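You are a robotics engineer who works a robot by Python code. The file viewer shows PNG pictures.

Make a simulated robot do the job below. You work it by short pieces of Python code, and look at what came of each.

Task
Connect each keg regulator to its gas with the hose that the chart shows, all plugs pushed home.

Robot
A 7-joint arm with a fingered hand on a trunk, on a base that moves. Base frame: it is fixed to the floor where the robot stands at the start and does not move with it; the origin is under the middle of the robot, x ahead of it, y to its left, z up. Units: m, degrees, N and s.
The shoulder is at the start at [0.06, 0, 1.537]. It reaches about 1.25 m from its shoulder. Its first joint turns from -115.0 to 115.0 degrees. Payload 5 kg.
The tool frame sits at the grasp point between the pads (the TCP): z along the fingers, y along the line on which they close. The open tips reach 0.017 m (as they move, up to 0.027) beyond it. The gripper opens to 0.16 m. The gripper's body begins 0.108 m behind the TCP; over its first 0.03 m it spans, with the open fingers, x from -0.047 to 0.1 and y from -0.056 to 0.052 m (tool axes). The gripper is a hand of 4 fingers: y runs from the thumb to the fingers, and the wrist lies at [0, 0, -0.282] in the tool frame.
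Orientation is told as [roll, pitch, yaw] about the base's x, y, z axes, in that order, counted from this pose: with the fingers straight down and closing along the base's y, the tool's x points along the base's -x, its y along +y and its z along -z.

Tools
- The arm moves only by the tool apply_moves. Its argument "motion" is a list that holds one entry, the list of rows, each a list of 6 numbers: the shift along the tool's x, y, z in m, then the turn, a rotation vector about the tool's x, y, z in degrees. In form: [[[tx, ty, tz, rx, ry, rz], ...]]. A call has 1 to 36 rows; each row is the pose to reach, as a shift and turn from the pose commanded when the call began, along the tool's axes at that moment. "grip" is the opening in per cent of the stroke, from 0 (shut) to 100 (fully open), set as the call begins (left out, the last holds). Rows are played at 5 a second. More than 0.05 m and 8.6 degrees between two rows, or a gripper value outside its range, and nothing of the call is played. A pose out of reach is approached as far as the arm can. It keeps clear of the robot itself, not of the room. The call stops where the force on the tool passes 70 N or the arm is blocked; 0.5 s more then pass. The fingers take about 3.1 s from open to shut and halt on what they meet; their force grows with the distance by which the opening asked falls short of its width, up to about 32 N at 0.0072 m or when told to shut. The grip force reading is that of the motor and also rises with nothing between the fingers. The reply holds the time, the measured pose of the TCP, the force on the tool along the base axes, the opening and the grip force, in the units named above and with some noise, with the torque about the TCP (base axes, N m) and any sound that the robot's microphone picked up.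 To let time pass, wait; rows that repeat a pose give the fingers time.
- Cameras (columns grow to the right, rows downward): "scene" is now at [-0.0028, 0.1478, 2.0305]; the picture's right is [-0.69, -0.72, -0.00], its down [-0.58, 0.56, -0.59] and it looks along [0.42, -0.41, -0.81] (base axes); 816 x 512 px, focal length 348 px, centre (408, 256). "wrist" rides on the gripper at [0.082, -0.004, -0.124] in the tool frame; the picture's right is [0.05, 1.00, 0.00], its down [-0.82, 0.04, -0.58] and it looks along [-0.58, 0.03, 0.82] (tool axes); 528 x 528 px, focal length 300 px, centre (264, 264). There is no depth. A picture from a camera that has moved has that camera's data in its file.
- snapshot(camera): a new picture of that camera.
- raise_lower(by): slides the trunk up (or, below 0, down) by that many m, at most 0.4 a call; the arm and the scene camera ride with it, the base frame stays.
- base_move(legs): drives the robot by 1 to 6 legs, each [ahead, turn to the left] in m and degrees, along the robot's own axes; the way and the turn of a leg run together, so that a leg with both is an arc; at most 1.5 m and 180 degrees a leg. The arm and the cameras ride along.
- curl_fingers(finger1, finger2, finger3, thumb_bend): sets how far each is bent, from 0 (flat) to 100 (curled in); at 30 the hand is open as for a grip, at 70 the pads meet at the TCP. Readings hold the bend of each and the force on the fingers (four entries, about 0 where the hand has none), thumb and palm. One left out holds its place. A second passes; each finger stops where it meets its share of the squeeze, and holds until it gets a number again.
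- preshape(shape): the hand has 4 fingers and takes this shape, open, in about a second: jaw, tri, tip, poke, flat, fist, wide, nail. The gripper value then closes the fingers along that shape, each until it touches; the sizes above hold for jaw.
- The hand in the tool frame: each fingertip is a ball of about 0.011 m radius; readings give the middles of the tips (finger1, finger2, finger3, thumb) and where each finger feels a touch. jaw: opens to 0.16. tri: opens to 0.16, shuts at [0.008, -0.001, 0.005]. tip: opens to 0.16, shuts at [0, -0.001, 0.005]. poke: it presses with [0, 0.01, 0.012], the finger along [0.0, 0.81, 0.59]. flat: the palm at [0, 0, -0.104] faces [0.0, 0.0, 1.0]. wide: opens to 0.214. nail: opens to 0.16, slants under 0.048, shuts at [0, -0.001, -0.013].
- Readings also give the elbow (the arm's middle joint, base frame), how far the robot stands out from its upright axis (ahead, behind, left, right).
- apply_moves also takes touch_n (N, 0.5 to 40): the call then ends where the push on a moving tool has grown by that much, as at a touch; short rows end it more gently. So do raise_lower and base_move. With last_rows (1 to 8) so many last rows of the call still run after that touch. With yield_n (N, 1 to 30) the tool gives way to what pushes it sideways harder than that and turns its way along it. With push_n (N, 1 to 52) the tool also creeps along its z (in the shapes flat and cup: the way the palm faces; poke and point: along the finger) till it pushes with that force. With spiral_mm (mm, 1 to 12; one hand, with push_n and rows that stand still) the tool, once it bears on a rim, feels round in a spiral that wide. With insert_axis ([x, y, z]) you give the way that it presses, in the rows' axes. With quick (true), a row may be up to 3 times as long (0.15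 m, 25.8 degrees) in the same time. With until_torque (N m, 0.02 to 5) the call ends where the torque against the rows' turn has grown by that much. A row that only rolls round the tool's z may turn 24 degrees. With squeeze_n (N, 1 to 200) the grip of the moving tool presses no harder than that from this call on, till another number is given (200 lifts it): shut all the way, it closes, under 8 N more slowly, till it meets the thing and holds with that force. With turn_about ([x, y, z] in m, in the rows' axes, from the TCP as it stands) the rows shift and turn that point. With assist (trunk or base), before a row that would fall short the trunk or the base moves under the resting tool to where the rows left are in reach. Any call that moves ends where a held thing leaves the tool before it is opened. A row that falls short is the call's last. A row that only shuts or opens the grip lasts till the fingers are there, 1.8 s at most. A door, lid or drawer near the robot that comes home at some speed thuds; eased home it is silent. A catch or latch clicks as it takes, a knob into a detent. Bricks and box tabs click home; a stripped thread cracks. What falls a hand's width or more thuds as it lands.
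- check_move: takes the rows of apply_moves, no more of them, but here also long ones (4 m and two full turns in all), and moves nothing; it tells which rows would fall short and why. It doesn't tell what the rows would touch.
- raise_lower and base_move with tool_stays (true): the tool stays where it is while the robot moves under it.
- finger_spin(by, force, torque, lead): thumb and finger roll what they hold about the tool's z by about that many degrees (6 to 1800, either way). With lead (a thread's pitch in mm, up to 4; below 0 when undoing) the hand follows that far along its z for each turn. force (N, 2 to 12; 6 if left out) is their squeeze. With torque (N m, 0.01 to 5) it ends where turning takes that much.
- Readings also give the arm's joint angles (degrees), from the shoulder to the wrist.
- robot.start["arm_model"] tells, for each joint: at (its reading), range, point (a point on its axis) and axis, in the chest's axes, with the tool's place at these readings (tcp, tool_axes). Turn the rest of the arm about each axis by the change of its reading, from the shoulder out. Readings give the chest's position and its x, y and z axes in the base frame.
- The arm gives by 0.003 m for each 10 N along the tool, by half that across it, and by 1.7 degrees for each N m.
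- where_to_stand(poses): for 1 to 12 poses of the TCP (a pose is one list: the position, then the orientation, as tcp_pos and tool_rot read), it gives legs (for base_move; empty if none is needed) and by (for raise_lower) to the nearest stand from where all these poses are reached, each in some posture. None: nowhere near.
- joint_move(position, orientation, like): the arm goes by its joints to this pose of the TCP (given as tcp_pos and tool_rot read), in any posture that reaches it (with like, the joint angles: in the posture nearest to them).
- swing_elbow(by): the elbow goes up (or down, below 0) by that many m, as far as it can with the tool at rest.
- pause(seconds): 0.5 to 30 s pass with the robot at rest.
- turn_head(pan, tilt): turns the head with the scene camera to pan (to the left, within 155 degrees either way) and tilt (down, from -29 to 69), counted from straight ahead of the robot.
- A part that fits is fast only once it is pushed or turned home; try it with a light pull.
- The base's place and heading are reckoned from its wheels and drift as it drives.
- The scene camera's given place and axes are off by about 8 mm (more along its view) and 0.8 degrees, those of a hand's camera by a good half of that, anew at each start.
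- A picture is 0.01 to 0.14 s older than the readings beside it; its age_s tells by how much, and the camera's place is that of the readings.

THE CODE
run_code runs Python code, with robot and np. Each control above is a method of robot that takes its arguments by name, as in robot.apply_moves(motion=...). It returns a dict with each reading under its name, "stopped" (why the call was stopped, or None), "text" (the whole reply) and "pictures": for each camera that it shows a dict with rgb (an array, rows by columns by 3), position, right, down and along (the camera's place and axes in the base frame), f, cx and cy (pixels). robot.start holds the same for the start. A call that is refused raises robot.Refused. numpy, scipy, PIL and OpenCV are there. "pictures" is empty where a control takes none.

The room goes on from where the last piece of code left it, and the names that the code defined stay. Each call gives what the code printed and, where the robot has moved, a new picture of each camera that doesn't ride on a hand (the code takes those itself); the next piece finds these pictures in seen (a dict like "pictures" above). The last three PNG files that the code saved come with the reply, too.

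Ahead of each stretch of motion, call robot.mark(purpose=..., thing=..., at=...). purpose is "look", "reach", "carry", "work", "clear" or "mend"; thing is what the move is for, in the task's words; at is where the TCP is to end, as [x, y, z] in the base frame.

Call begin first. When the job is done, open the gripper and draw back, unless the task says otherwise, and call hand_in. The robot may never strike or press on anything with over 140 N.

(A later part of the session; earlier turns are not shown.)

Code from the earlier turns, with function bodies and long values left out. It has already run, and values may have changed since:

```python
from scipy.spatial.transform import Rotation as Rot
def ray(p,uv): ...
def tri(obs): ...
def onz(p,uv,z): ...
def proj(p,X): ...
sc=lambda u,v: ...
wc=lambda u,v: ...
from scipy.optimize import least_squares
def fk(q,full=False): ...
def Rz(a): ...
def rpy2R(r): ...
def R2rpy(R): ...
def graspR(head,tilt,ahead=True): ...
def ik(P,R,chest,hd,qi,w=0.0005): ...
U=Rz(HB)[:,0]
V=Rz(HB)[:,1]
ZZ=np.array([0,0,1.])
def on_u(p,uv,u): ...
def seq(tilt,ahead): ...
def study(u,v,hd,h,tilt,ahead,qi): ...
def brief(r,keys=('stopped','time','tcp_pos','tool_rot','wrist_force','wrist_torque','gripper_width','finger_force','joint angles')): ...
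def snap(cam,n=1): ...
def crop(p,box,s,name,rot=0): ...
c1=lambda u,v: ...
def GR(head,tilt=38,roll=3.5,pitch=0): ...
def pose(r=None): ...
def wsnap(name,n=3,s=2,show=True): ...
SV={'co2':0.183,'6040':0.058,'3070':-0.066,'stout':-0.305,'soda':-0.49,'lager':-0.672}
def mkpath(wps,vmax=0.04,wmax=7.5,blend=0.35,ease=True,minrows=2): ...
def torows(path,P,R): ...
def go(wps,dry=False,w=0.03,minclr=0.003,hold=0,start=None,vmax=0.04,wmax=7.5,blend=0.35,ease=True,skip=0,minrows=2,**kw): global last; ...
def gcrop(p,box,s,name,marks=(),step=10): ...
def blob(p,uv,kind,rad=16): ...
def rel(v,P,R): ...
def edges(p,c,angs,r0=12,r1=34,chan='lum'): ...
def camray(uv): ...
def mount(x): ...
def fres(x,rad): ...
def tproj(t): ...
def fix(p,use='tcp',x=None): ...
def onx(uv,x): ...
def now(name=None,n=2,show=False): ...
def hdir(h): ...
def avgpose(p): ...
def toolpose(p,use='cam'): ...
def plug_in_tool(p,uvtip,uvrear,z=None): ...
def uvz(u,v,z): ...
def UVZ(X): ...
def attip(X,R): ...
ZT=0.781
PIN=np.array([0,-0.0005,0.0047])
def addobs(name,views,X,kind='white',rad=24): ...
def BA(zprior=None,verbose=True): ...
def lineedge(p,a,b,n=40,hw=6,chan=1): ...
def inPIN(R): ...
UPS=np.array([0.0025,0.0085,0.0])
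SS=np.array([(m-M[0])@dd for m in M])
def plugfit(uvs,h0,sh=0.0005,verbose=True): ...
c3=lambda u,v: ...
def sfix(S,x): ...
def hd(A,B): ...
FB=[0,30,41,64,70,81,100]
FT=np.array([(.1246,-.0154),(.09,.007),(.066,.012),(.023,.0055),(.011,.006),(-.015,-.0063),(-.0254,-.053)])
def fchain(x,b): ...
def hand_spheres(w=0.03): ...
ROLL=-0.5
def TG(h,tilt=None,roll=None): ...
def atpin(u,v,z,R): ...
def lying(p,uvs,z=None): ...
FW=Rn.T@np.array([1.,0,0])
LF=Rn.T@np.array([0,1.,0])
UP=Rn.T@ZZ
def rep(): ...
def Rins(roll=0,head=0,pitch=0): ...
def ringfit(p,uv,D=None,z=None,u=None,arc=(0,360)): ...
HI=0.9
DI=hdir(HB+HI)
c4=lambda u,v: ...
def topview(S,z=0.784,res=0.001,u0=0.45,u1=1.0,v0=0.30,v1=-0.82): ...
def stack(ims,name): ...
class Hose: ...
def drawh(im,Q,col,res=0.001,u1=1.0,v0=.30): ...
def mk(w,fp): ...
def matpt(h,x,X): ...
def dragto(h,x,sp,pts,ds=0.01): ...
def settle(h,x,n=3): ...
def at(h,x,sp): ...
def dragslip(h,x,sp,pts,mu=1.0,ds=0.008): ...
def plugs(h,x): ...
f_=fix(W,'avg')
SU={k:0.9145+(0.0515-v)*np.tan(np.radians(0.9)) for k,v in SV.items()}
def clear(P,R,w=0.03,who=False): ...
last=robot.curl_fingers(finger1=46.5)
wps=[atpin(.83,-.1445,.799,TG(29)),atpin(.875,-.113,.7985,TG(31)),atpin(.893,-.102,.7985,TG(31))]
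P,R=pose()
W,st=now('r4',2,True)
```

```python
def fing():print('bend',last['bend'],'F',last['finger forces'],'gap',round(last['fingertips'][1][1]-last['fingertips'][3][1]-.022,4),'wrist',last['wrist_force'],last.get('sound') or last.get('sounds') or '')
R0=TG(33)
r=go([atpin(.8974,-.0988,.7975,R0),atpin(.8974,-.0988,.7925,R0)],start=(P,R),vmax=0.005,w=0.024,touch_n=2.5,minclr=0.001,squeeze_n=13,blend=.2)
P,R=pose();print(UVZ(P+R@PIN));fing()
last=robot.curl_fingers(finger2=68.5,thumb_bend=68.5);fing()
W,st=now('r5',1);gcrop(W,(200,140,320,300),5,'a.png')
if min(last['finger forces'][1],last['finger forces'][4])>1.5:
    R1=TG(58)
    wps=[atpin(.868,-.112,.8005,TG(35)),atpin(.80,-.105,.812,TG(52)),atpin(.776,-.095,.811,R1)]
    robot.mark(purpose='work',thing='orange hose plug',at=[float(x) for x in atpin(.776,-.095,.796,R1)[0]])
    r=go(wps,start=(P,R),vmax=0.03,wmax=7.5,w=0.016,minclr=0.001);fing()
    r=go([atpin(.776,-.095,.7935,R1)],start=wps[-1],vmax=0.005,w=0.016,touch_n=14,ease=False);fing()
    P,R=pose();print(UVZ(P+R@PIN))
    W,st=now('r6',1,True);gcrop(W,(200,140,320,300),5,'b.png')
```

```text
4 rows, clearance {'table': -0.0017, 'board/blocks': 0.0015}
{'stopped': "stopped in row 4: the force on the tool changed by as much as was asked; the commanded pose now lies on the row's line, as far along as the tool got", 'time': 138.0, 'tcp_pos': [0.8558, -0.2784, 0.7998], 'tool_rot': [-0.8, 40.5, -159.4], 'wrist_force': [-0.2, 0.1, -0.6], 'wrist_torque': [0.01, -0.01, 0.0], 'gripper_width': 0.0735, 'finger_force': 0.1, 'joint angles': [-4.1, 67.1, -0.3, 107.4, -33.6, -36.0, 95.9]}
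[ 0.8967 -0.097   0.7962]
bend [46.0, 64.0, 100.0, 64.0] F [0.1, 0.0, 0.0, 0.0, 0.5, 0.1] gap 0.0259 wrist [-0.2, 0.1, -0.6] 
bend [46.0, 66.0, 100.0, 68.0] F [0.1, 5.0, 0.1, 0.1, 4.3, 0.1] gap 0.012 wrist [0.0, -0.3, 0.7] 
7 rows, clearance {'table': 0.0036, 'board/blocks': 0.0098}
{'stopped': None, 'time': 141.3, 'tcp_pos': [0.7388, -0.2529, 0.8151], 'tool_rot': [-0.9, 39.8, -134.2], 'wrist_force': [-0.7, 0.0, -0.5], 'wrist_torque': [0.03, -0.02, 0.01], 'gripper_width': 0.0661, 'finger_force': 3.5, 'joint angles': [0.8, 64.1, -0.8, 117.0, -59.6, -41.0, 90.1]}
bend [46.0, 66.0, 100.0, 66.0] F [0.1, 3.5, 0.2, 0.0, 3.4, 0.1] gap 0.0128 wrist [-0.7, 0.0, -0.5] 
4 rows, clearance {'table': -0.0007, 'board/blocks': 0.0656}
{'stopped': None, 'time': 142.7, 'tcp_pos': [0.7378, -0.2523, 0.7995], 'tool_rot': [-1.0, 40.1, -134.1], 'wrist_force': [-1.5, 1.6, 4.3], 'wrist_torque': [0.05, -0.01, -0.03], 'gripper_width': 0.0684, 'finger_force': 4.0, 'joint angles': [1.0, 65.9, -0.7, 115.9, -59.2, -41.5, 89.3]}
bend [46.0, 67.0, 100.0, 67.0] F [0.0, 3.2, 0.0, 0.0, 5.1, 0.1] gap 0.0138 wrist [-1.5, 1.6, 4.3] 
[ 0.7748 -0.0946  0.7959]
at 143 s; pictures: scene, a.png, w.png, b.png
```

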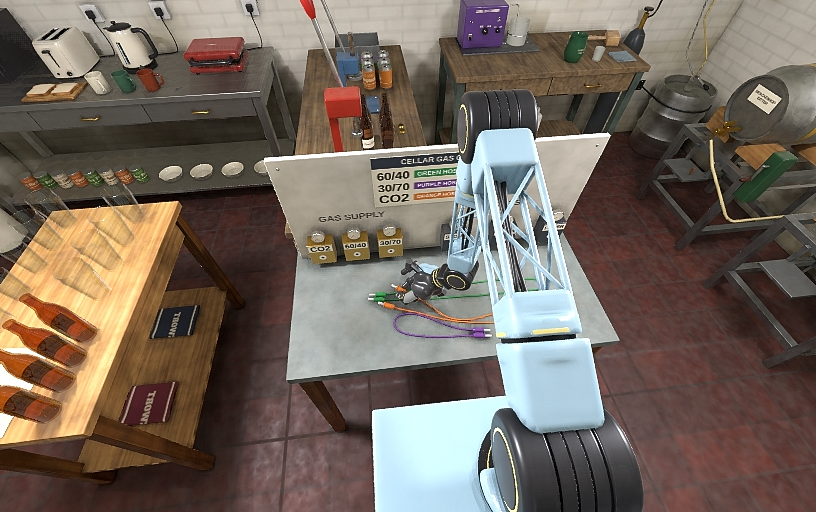

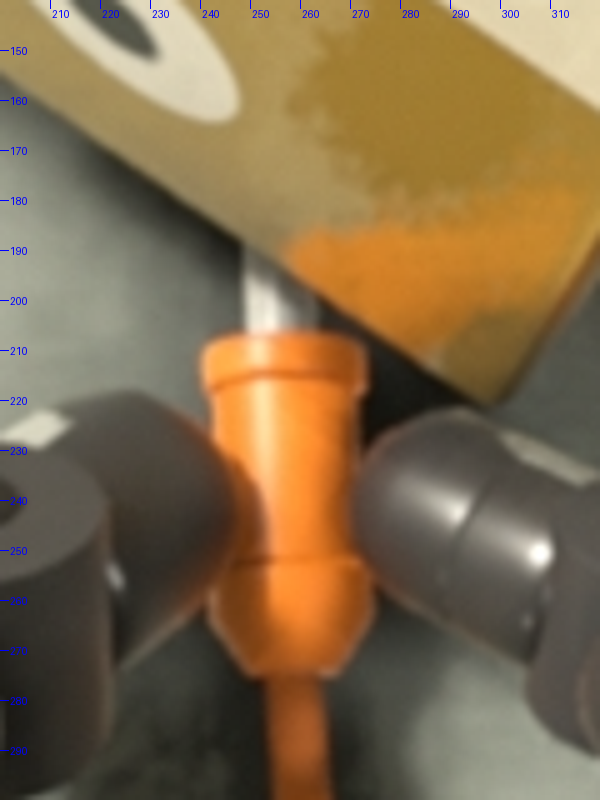

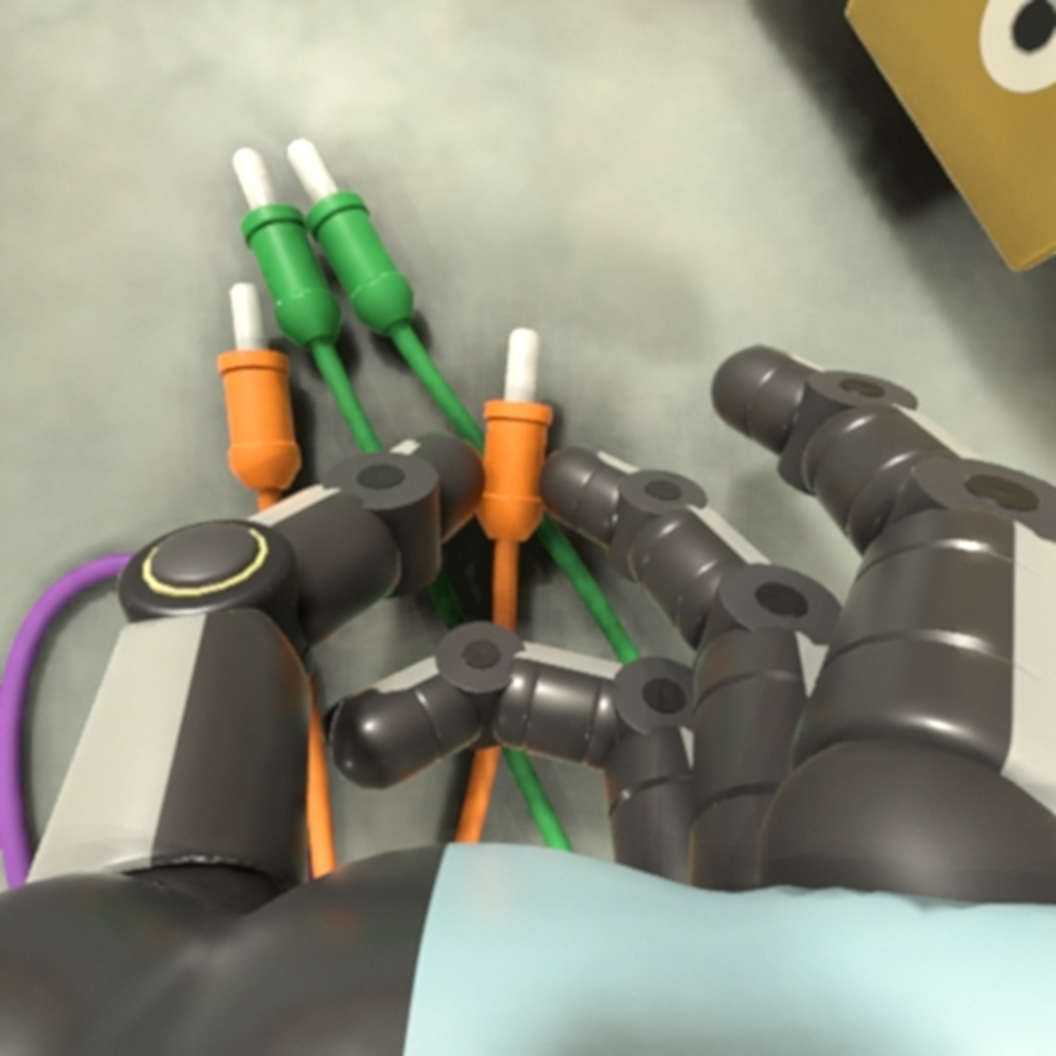

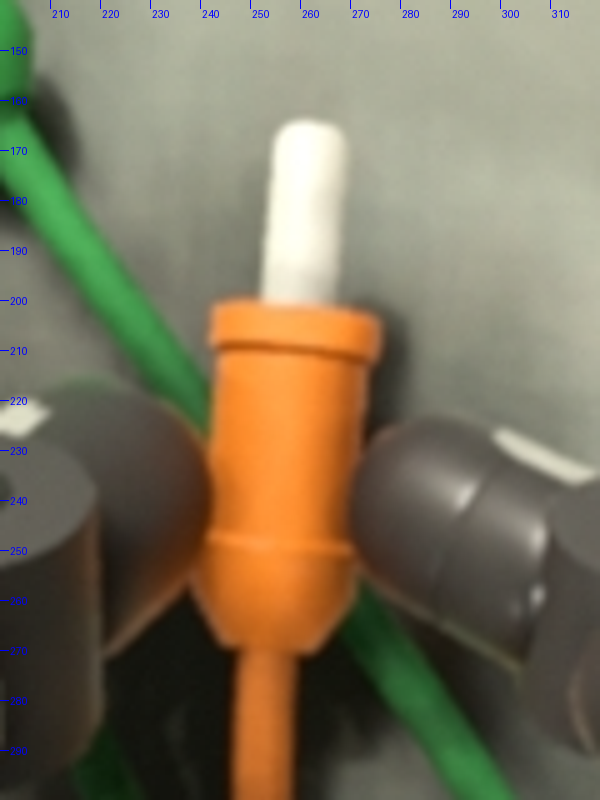

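```python
H0=-0.002
TIPt,AXt=plugfit([(262,163.8),(258.5,209),(253,270)],H0)
SOCK={k:uvz(SU[k],v,0.836) for k,v in SV.items()}
Ri=Rins(ROLL,HI,0);B1=[46]
end=attip(SOCK['soda']-0.010*DI,Ri)
wps=[atpin(.785,-.11,.84,TG(50)),atpin(.80,-.16,.868,TG(33)),atpin(.82,-.27,.872,TG(5)),atpin(.83,-.42,.865,TG(-2)),attip(SOCK['soda']-0.03*DI+0.004*ZZ,Ri),end]
robot.mark(purpose='carry',thing='orange hose plug to SODA',at=[float(x) for x in end[0]])
r=go(wps,start=(P,R),vmax=0.035,wmax=7.5,w=0.016,minclr=0.001,hold=1);fing()
P,R=pose();print(UVZ(P+R@TIPt),'axis',UVZ(R@AXt))
W,st=now('r7',1,True);f_=fix(W,'avg')
gcrop(W,(200,110,320,290),6,'a.png',marks=[tuple(proj(f_,SOCK['soda']))])
print(proj(f_,SOCK['soda']))
```

```text
plug fwd,left,up [ 0.0044 -0.0013 -0.0025] yaw,pitch [-1.8212  0.0437] res [ 0.6 -0.3 -0.8 -1.2  0.3  1.5 -1.   0. ]
17 rows, clearance {'table': 0.0172, 'board/blocks': 0.0152}
{'stopped': None, 'time': 147.7, 'tcp_pos': [0.7512, -0.6475, 0.846], 'tool_rot': [0.0, 40.0, 170.4], 'wrist_force': [-0.2, -0.4, -0.3], 'wrist_torque': [-0.01, -0.01, -0.01], 'gripper_width': 0.0687, 'finger_force': 5.0, 'joint angles': [20.4, 62.0, -6.6, 110.5, -37.0, -36.4, 104.6]}
bend [46.0, 66.0, 100.0, 70.0] F [0.1, 4.8, 0.1, 0.0, 4.8, 0.0] gap 0.0145 wrist [-0.2, -0.4, -0.3] 
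[ 0.9124 -0.4821  0.84  ] axis [1.     0.0049 0.001 ]
[259.177 149.18 ]
at 148 s; pictures: scene, w.png, a.png
```

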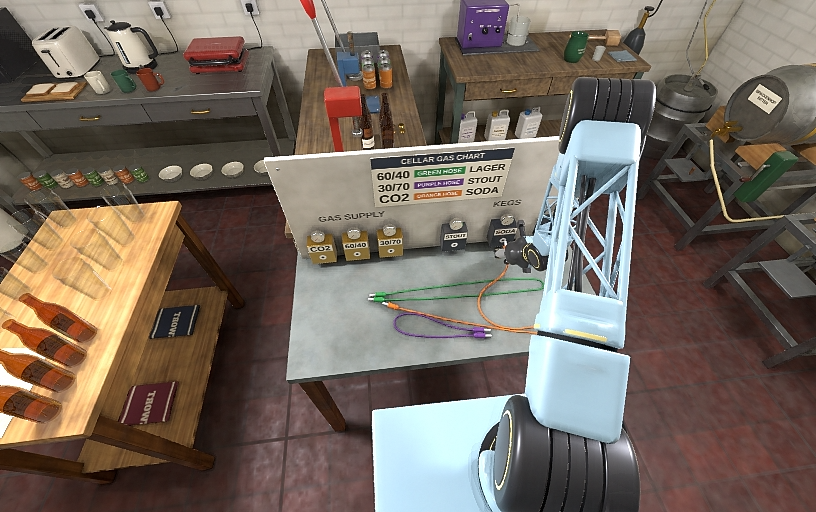

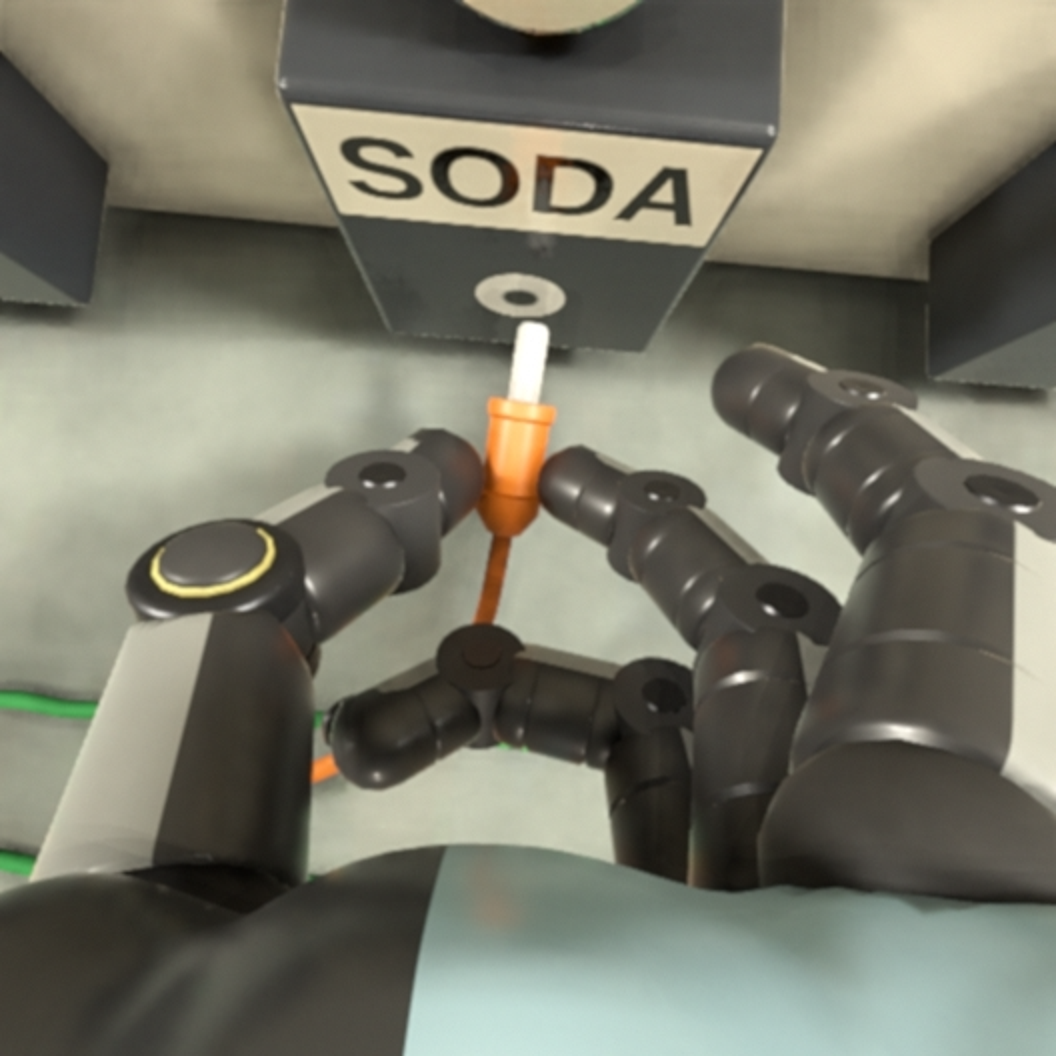

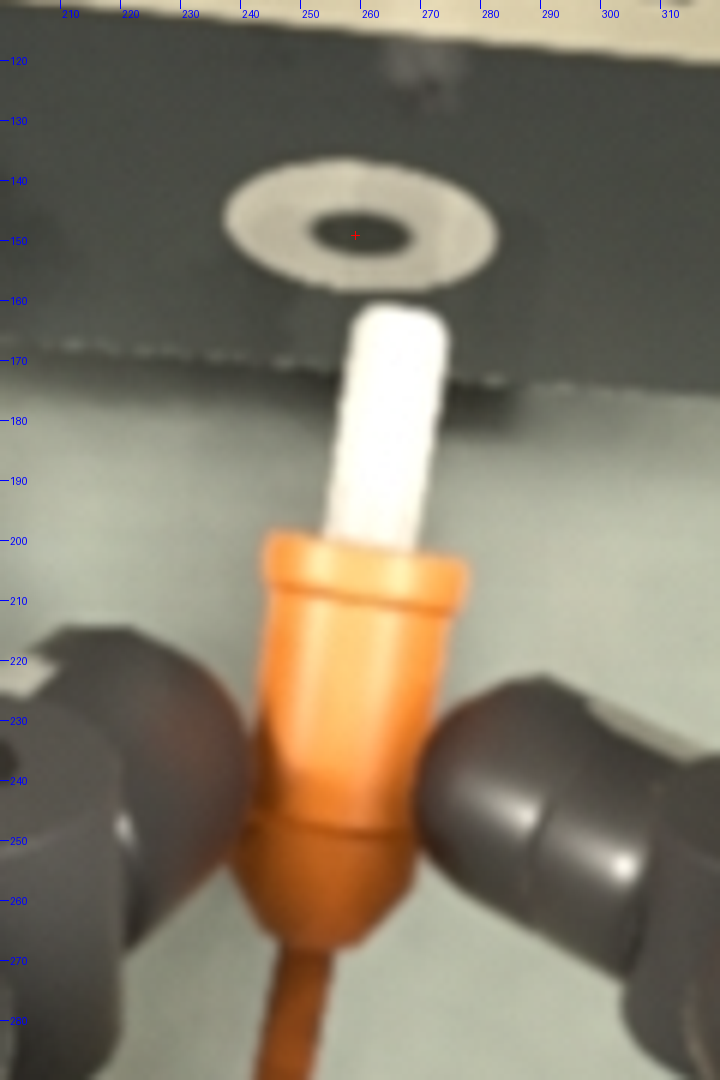

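```python
def plugfit2(uvs,h0,pitch,sh=0.0005,sp=1.5):
    def mod(x):
        a=FW*np.cos(x[3])*np.cos(x[4])+LF*np.sin(x[3])*np.cos(x[4])+UP*np.sin(x[4]);up=np.cross(a,np.cross(UP,a));up/=np.linalg.norm(up)
        c=PIN+x[0]*FW+x[1]*LF+x[2]*UP;T=c+0.038*a
        return T,a,[T+s_*a+h*up for s_,h in zip(SS,UPS)]
    def f(x):return np.r_[np.ravel([tproj(m)-np.array(uv) for m,uv in zip(mod(x)[2],uvs)])/np.array([.35,.35,.5,.8,.6,1.5]),(x[2]-h0)/sh,(np.degrees(x[4])-pitch)/sp]
    s=least_squares(f,[0,0,h0,0,0],x_scale=[.001,.001,.001,.02,.02]);T,a,_=mod(s.x)
    print('plug fwd,left,up',s.x[:3],'yaw,pitch',np.degrees(s.x[3:]),'res',np.round(s.fun,1));return T,a
TIPt,AXt=plugfit2([(266.5,161),(260,209.7),(251.3,268)],-0.0015,12.5)
hole=onz(f_,(260,148.8),.836);print('hole',UVZ(hole),'tip now',UVZ(P+R@TIPt))
Ri=Rins(ROLL,HI,4)
r=go([attip(hole-0.005*DI-0.0005*ZZ,Ri),attip(hole-0.0015*DI-0.0005*ZZ,Ri)],start=(P,R),vmax=0.008,wmax=4,w=0.016,minclr=0.001,ease=False);fing()
cmd=attip(hole-0.0015*DI-0.0005*ZZ,Ri);P,R=pose();err=cmd[0]+cmd[1]@TIPt-(P+R@TIPt);print('err',UVZ(err))
Wa,_=now('r8',1)
r=go([attip(hole+0.0045*DI-0.0005*ZZ,Ri)],start=cmd,vmax=0.0012,w=0.016,minclr=0.001,ease=False,touch_n=1.8);fing()
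P,R=pose();print('tip-hole',UVZ(P+R@TIPt-hole))
W,st=now('r9',1);gcrop(Wa,(200,110,320,290),5,'a.png');gcrop(W,(200,110,320,290),5,'b.png')
```

```text
plug fwd,left,up [ 0.0042 -0.0015 -0.0019] yaw,pitch [-4.9706  9.6285] res [ 0.5 -1.  -1.1  1.4  0.5  1.6 -0.7 -1.9]
hole [ 0.9231 -0.4791  0.836 ] tip now [ 0.9116 -0.4843  0.8469]
3 rows, clearance {'table': 0.0409, 'board/blocks': 0.0043}
{'stopped': None, 'time': 150.6, 'tcp_pos': [0.7634, -0.6453, 0.8363], 'tool_rot': [-0.5, 34.2, 174.1], 'wrist_force': [0.0, -0.2, 0.5], 'wrist_torque': [-0.02, 0.02, -0.03], 'gripper_width': 0.0687, 'finger_force': 4.4, 'joint angles': [23.3, 61.8, -2.7, 105.9, -47.9, -26.2, 110.0]}
bend [46.0, 66.0, 100.0, 70.0] F [0.0, 4.8, 0.0, 0.1, 5.0, 0.0] gap 0.0145 wrist [0.0, -0.2, 0.5] 
err [-0.0015 -0.0026  0.0028]
6 rows, clearance {'table': 0.0409, 'board/blocks': 0.0015}
{'stopped': None, 'time': 152.5, 'tcp_pos': [0.7675, -0.648, 0.8349], 'tool_rot': [-0.5, 34.2, 174.1], 'wrist_force': [-1.0, -0.2, 0.2], 'wrist_torque': [0.02, -0.02, -0.02], 'gripper_width': 0.0687, 'finger_force': 5.0, 'joint angles': [23.4, 62.1, -2.2, 105.1, -48.3, -25.5, 110.4]}
bend [46.0, 66.0, 100.0, 70.0] F [0.0, 5.4, 0.0, 0.0, 4.9, 0.0] gap 0.0145 wrist [-1.0, -0.2, 0.2] 
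tip-hole [ 0.0045  0.0008 -0.0047]
at 153 s; pictures: scene, a.png, b.png
```

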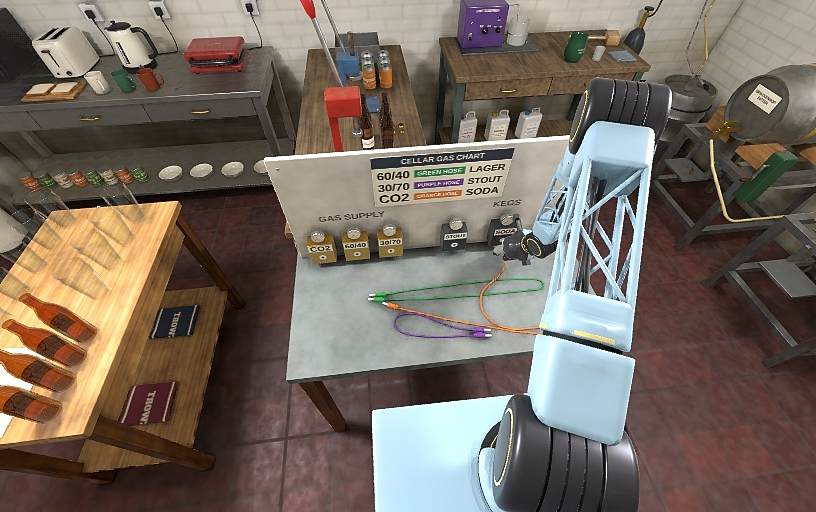

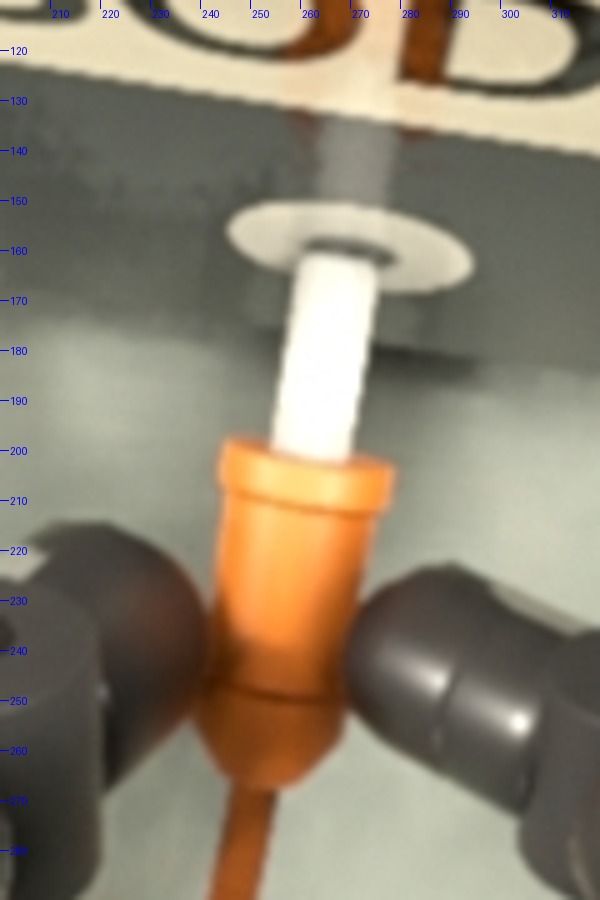

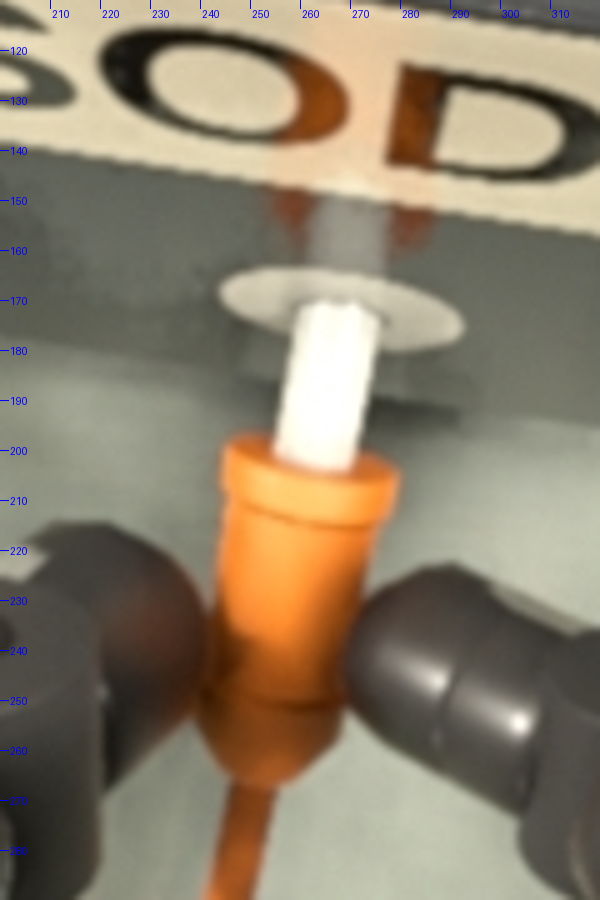

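```python
CEN=PIN-0.0015*LF-0.0019*UP
def atcen(X,R):return (X-R@CEN,R)
def rel(hole):
    P,R=pose();d=P+R@CEN-hole;return np.round([d@DI,d@np.cross(ZZ,DI),d[2]],4)
d0=rel(hole)[0];print(rel(hole))
Rp=Rot.from_rotvec(ZZ*np.radians(-1.5)).as_matrix()@R
c1=atcen(hole+(d0+0.002)*DI,Rp)
robot.mark(purpose='work',thing='orange hose plug into SODA',at=[float(x) for x in atcen(hole-0.02*DI,Rp)[0]])
r=go([c1],start=(P,R),vmax=0.004,w=0.016,minclr=0.0,ease=False,squeeze_n=32);fing();print(rel(hole))
last=robot.curl_fingers(finger1=40,finger2=71,thumb_bend=71);fing();B1=[40];print(rel(hole))
Wa,_=now('r10',1);P,R=pose()
r=go([atcen(hole-0.015*DI,Rp)],start=(P,R),vmax=0.003,w=0.016,minclr=0.0,ease=False,touch_n=16);fing();print(rel(hole));print(last['text'][:300])
W,st=now('r11',1,True);gcrop(Wa,(200,110,320,290),5,'a.png');gcrop(W,(200,110,320,290),5,'b.png')
```

```text
[-0.0376  0.0001 -0.0069]
2 rows, clearance {'table': 0.0402, 'board/blocks': 0.0011}
{'stopped': None, 'time': 153.4, 'tcp_pos': [0.7665, -0.6489, 0.842], 'tool_rot': [-0.6, 34.0, 172.6], 'wrist_force': [-3.5, 0.4, -0.4], 'wrist_torque': [0.06, 0.08, -0.03], 'gripper_width': 0.0685, 'finger_force': 6.9, 'joint angles': [22.4, 61.3, -3.1, 105.8, -47.0, -25.3, 111.5]}
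bend [46.0, 67.0, 100.0, 70.0] F [0.0, 7.4, 0.0, 0.0, 7.4, 0.0] gap 0.0146 wrist [-3.5, 0.4, -0.4] 
[-0.0384 -0.001   0.0002]
bend [40.0, 59.0, 100.0, 74.0] F [0.0, 18.1, 0.0, 0.1, 19.3, 0.1] gap 0.01 wrist [0.6, 2.6, -1.9] 
[-0.0356  0.0008  0.0009]
7 rows, clearance {'table': 0.0437, 'board/blocks': 0.0004}
{'stopped': "stopped in row 7: the force on the tool changed by as much as was asked; the commanded pose now lies on the row's line, as far along as the tool got", 'time': 156.5, 'tcp_pos': [0.782, -0.6519, 0.8431], 'tool_rot': [-0.4, 33.9, 172.3], 'wrist_force': [-1.4, -2.4, -0.5], 'wrist_torque': [-0.03, -0.01, -0.14], 'gripper_width': 0.0841, 'finger_force': 8.4, 'joint angles': [22.9, 61.6, -1.9, 103.8, -47.4, -23.3, 112.1]}
bend [40.0, 69.0, 100.0, 68.0] F [0.0, 10.1, 0.0, 0.0, 6.9, 0.0] gap 0.0146 wrist [-1.4, -2.4, -0.5] 
[-0.0227 -0.0011  0.0013]
time: 156.5
tcp_pos: [0.782, -0.6519, 0.8431]
tool_rot: [-0.4, 33.9, 172.3]
wrist_force: [-1.4, -2.4, -0.5]
wrist_torque: [-0.03, -0.01, -0.14]
gripper_width: 0.0841
finger_force: 8.4
shape: fingers
bend: [40.0, 69.0, 100.0, 68.0]
finger forces: [0.0, 10.1, 0.0, 0.0, 6.9, 0.0]
fingertips: [[0.0292,
at 157 s; pictures: scene, w.png, a.png, b.png
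```

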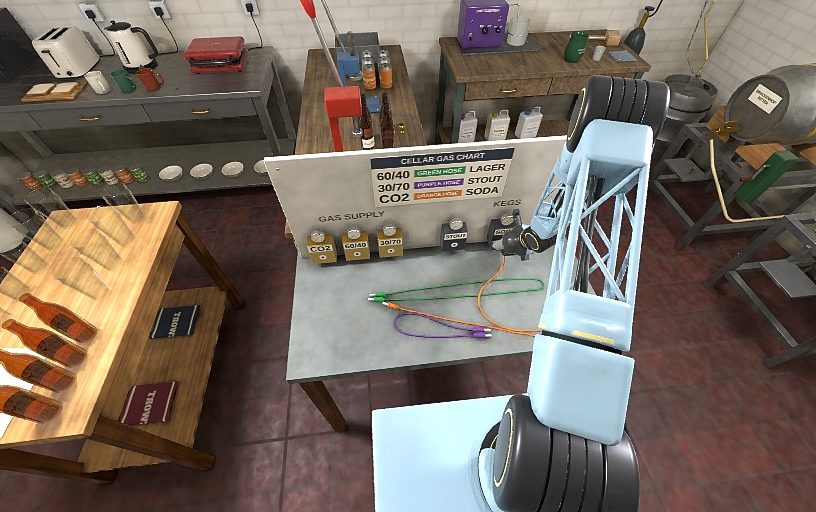

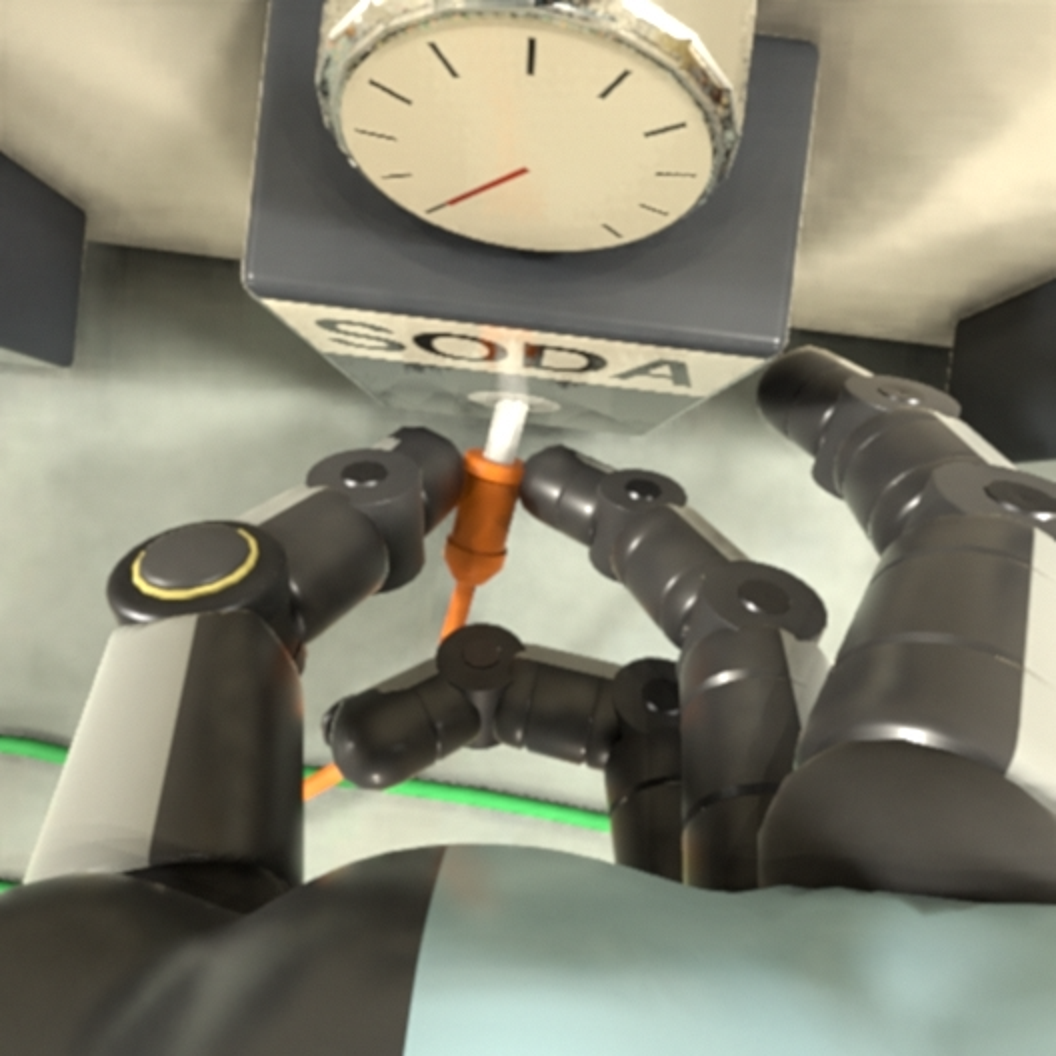

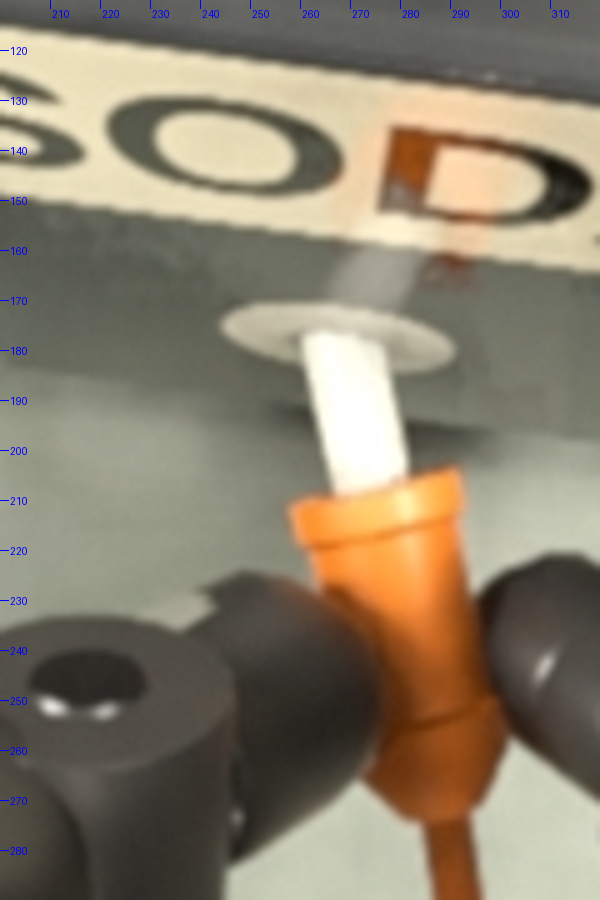

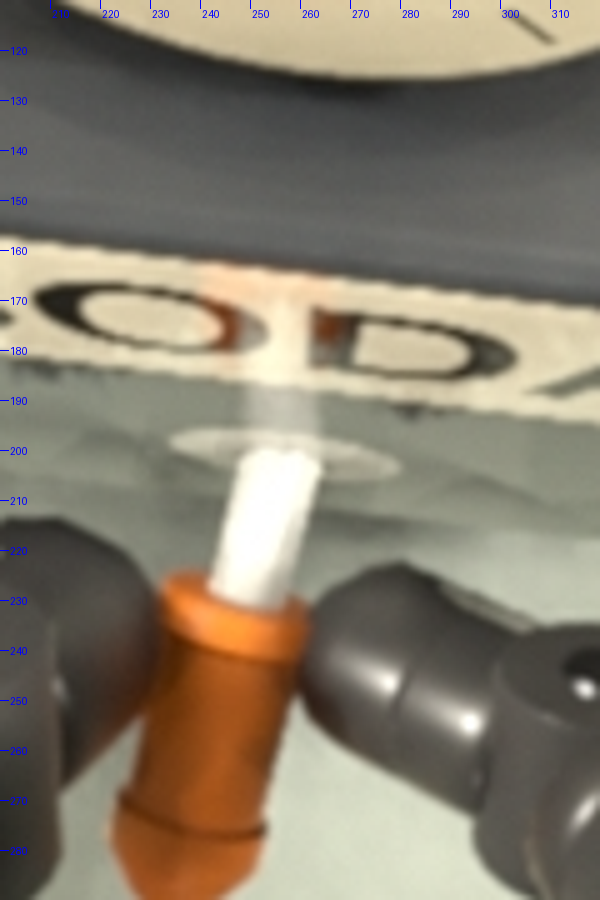

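```python
LI=np.cross(ZZ,DI)
off=0.0063*ZZ-0.003*LI
path=[(P+off+d*DI,R) for d in (0.0005,0.0015,0.0035,0.006,0.0085,0.010)]
P,R=pose();path=[(P+off+d*DI,R) for d in (0.0005,0.0015,0.0035,0.006,0.0085,0.010)]
last=robot.apply_moves(motion=[torows(path,P,R)],touch_n=12,squeeze_n=18);brief(last);fing();print(rel(hole))
W,st=now('r12',1,True);gcrop(W,(200,150,320,330),5,'b.png')
```

```text
{'stopped': None, 'time': 158.5, 'tcp_pos': [0.7851, -0.6558, 0.8485], 'tool_rot': [-0.2, 34.1, 172.6], 'wrist_force': [-7.2, -2.9, 0.1], 'wrist_torque': [-0.03, 0.04, -0.02], 'gripper_width': 0.0841, 'finger_force': 8.3, 'joint angles': [23.3, 61.3, -1.3, 103.5, -48.1, -22.7, 112.2]}
bend [40.0, 70.0, 100.0, 68.0] F [0.1, 11.2, 0.0, 0.0, 5.7, 0.0] gap 0.0131 wrist [-7.2, -2.9, 0.1] 
[-0.0189 -0.0043  0.0067]
at 159 s; pictures: scene, w.png, b.png
```

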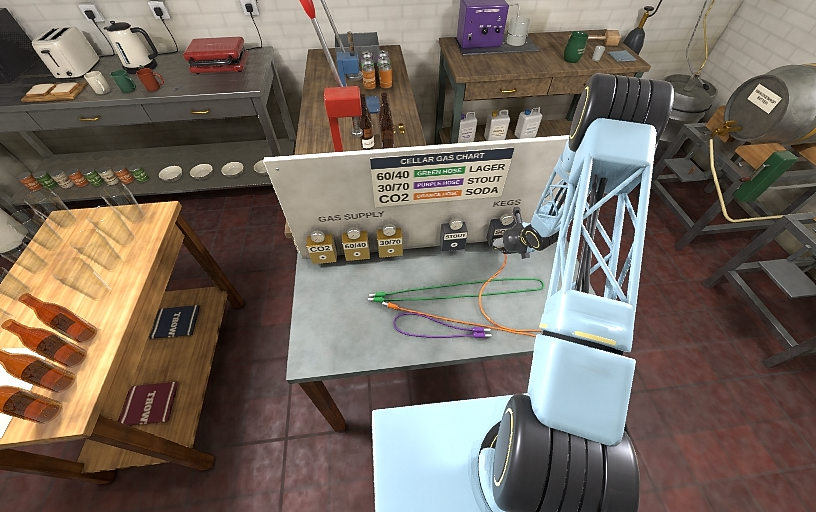

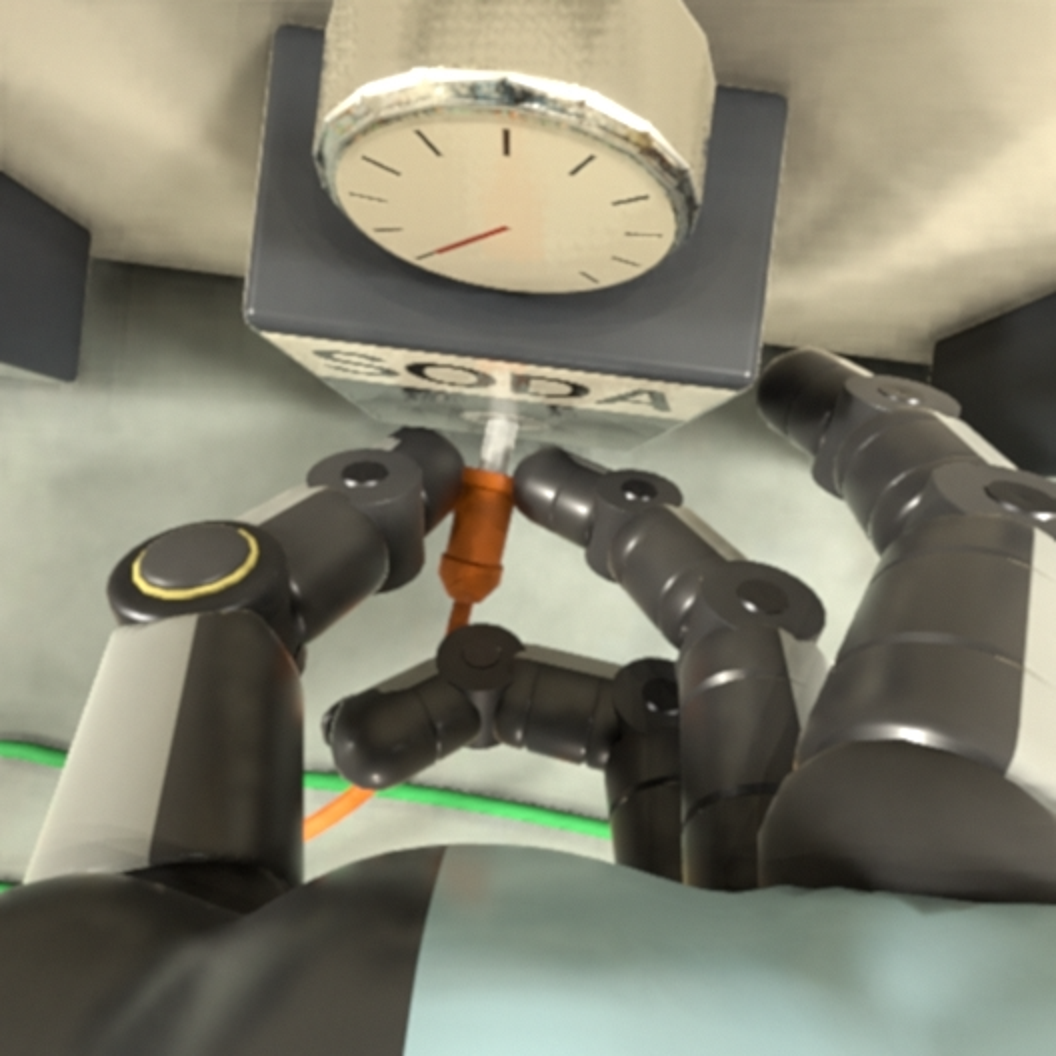

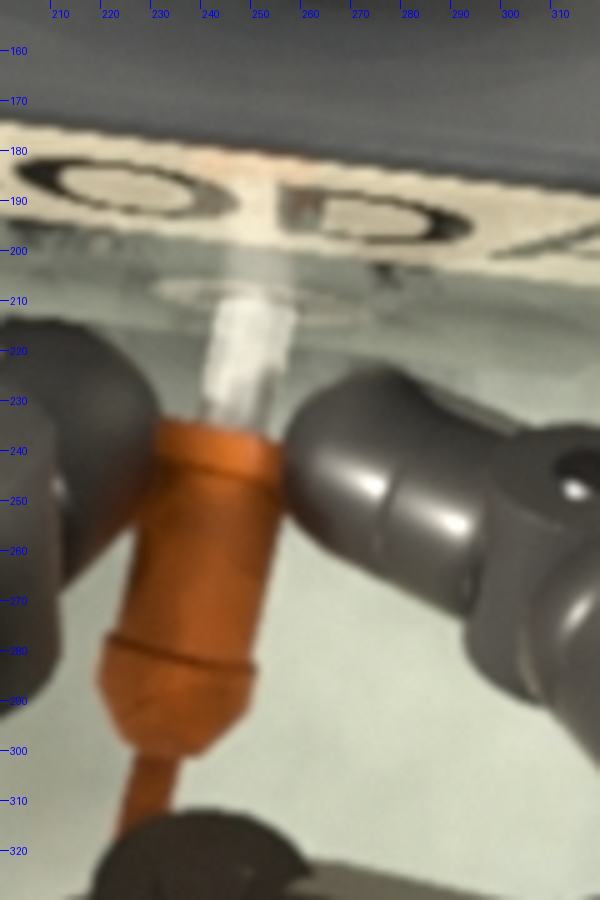

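```python
P,R=pose()
path=[(P-0.002*LI-0.001*ZZ,R),(P-0.004*LI-0.0015*ZZ+0.001*DI,R),(P-0.004*LI-0.0015*ZZ+0.002*DI,R)]
last=robot.apply_moves(motion=[torows(path,P,R)]);brief(last);fing();print(rel(hole))
W,st=now('r13',1,True);gcrop(W,(200,150,320,330),5,'b.png')
```

```text
{'stopped': None, 'time': 159.5, 'tcp_pos': [0.7869, -0.6595, 0.8481], 'tool_rot': [-0.4, 34.1, 172.9], 'wrist_force': [-11.7, 1.1, 2.9], 'wrist_torque': [0.03, 0.04, 0.04], 'gripper_width': 0.0846, 'finger_force': 9.1, 'joint angles': [24.1, 61.5, -0.6, 102.8, -49.3, -22.2, 112.6]}
bend [40.0, 71.0, 100.0, 68.0] F [0.0, 9.4, 0.1, 0.0, 8.4, 0.0] gap 0.0117 wrist [-11.7, 1.1, 2.9] 
[-0.0164 -0.0076  0.0063]
at 160 s; pictures: scene, w.png, b.png
```

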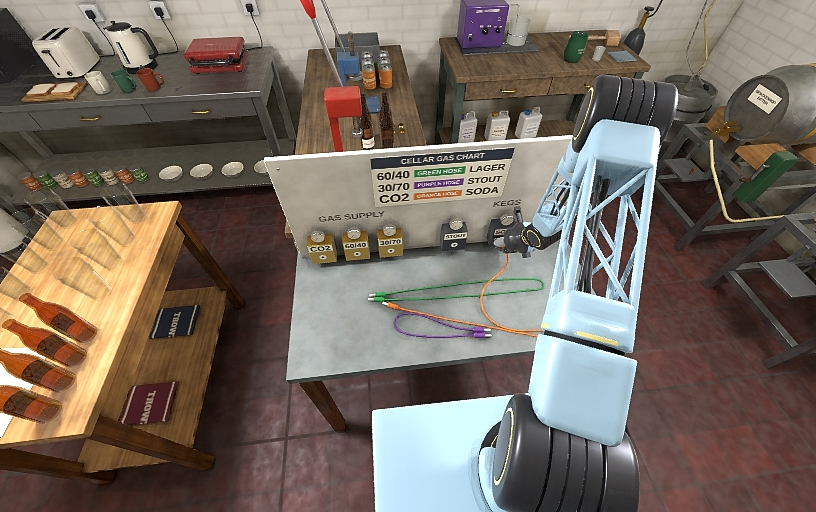

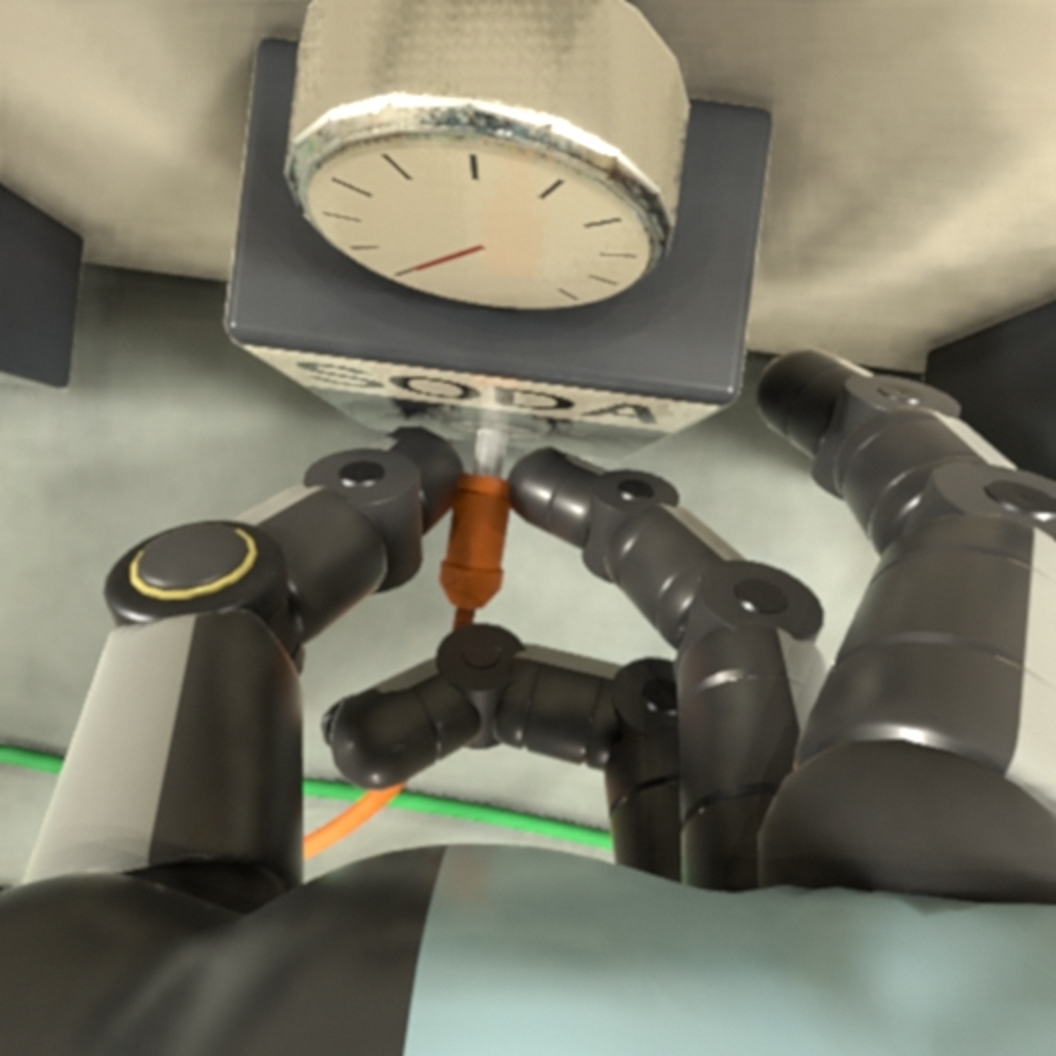

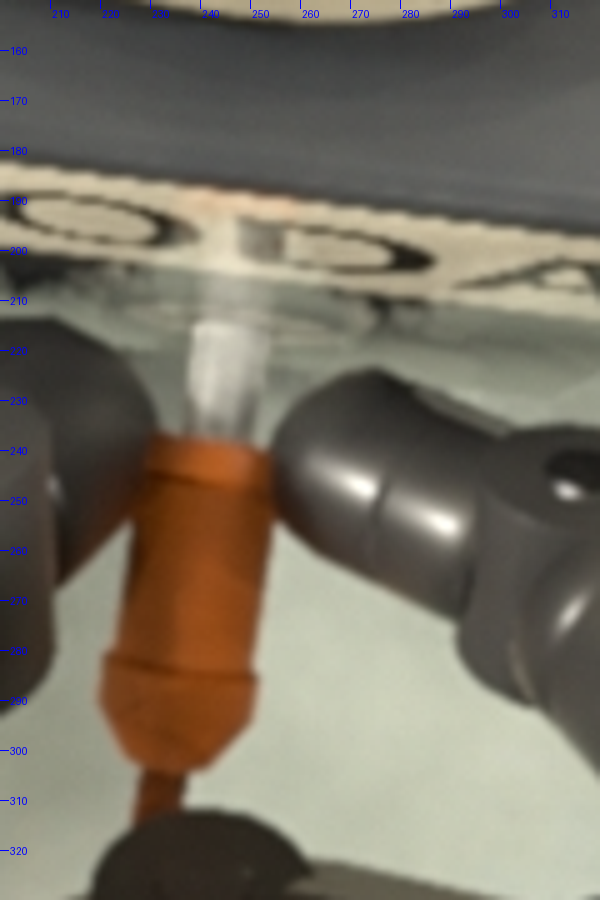

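```python
P,R=pose()
robot.mark(purpose='mend',thing='orange hose plug in SODA',at=[float(x) for x in P-0.0025*DI])
last=robot.apply_moves(motion=[torows([(P-0.0025*DI,R)],P,R)]);fing();print(rel(hole))
last=robot.curl_fingers(finger2=62,thumb_bend=62);fing();print(rel(hole))
W,st=now('r14',1,True);gcrop(W,(200,150,320,330),5,'b.png')
```

```text
bend [40.0, 71.0, 100.0, 68.0] F [0.0, 8.9, 0.1, 0.0, 8.2, 0.0] gap 0.0117 wrist [-7.0, 0.9, 2.1] 
[-0.0166 -0.0075  0.0064]
bend [40.0, 62.0, 100.0, 61.0] F [0.0, 3.7, 0.1, 0.1, 0.1, 0.1] gap 0.0397 wrist [-2.4, 1.9, 0.5] 
[-0.0151 -0.0045  0.0047]
at 161 s; pictures: scene, w.png, b.png
```

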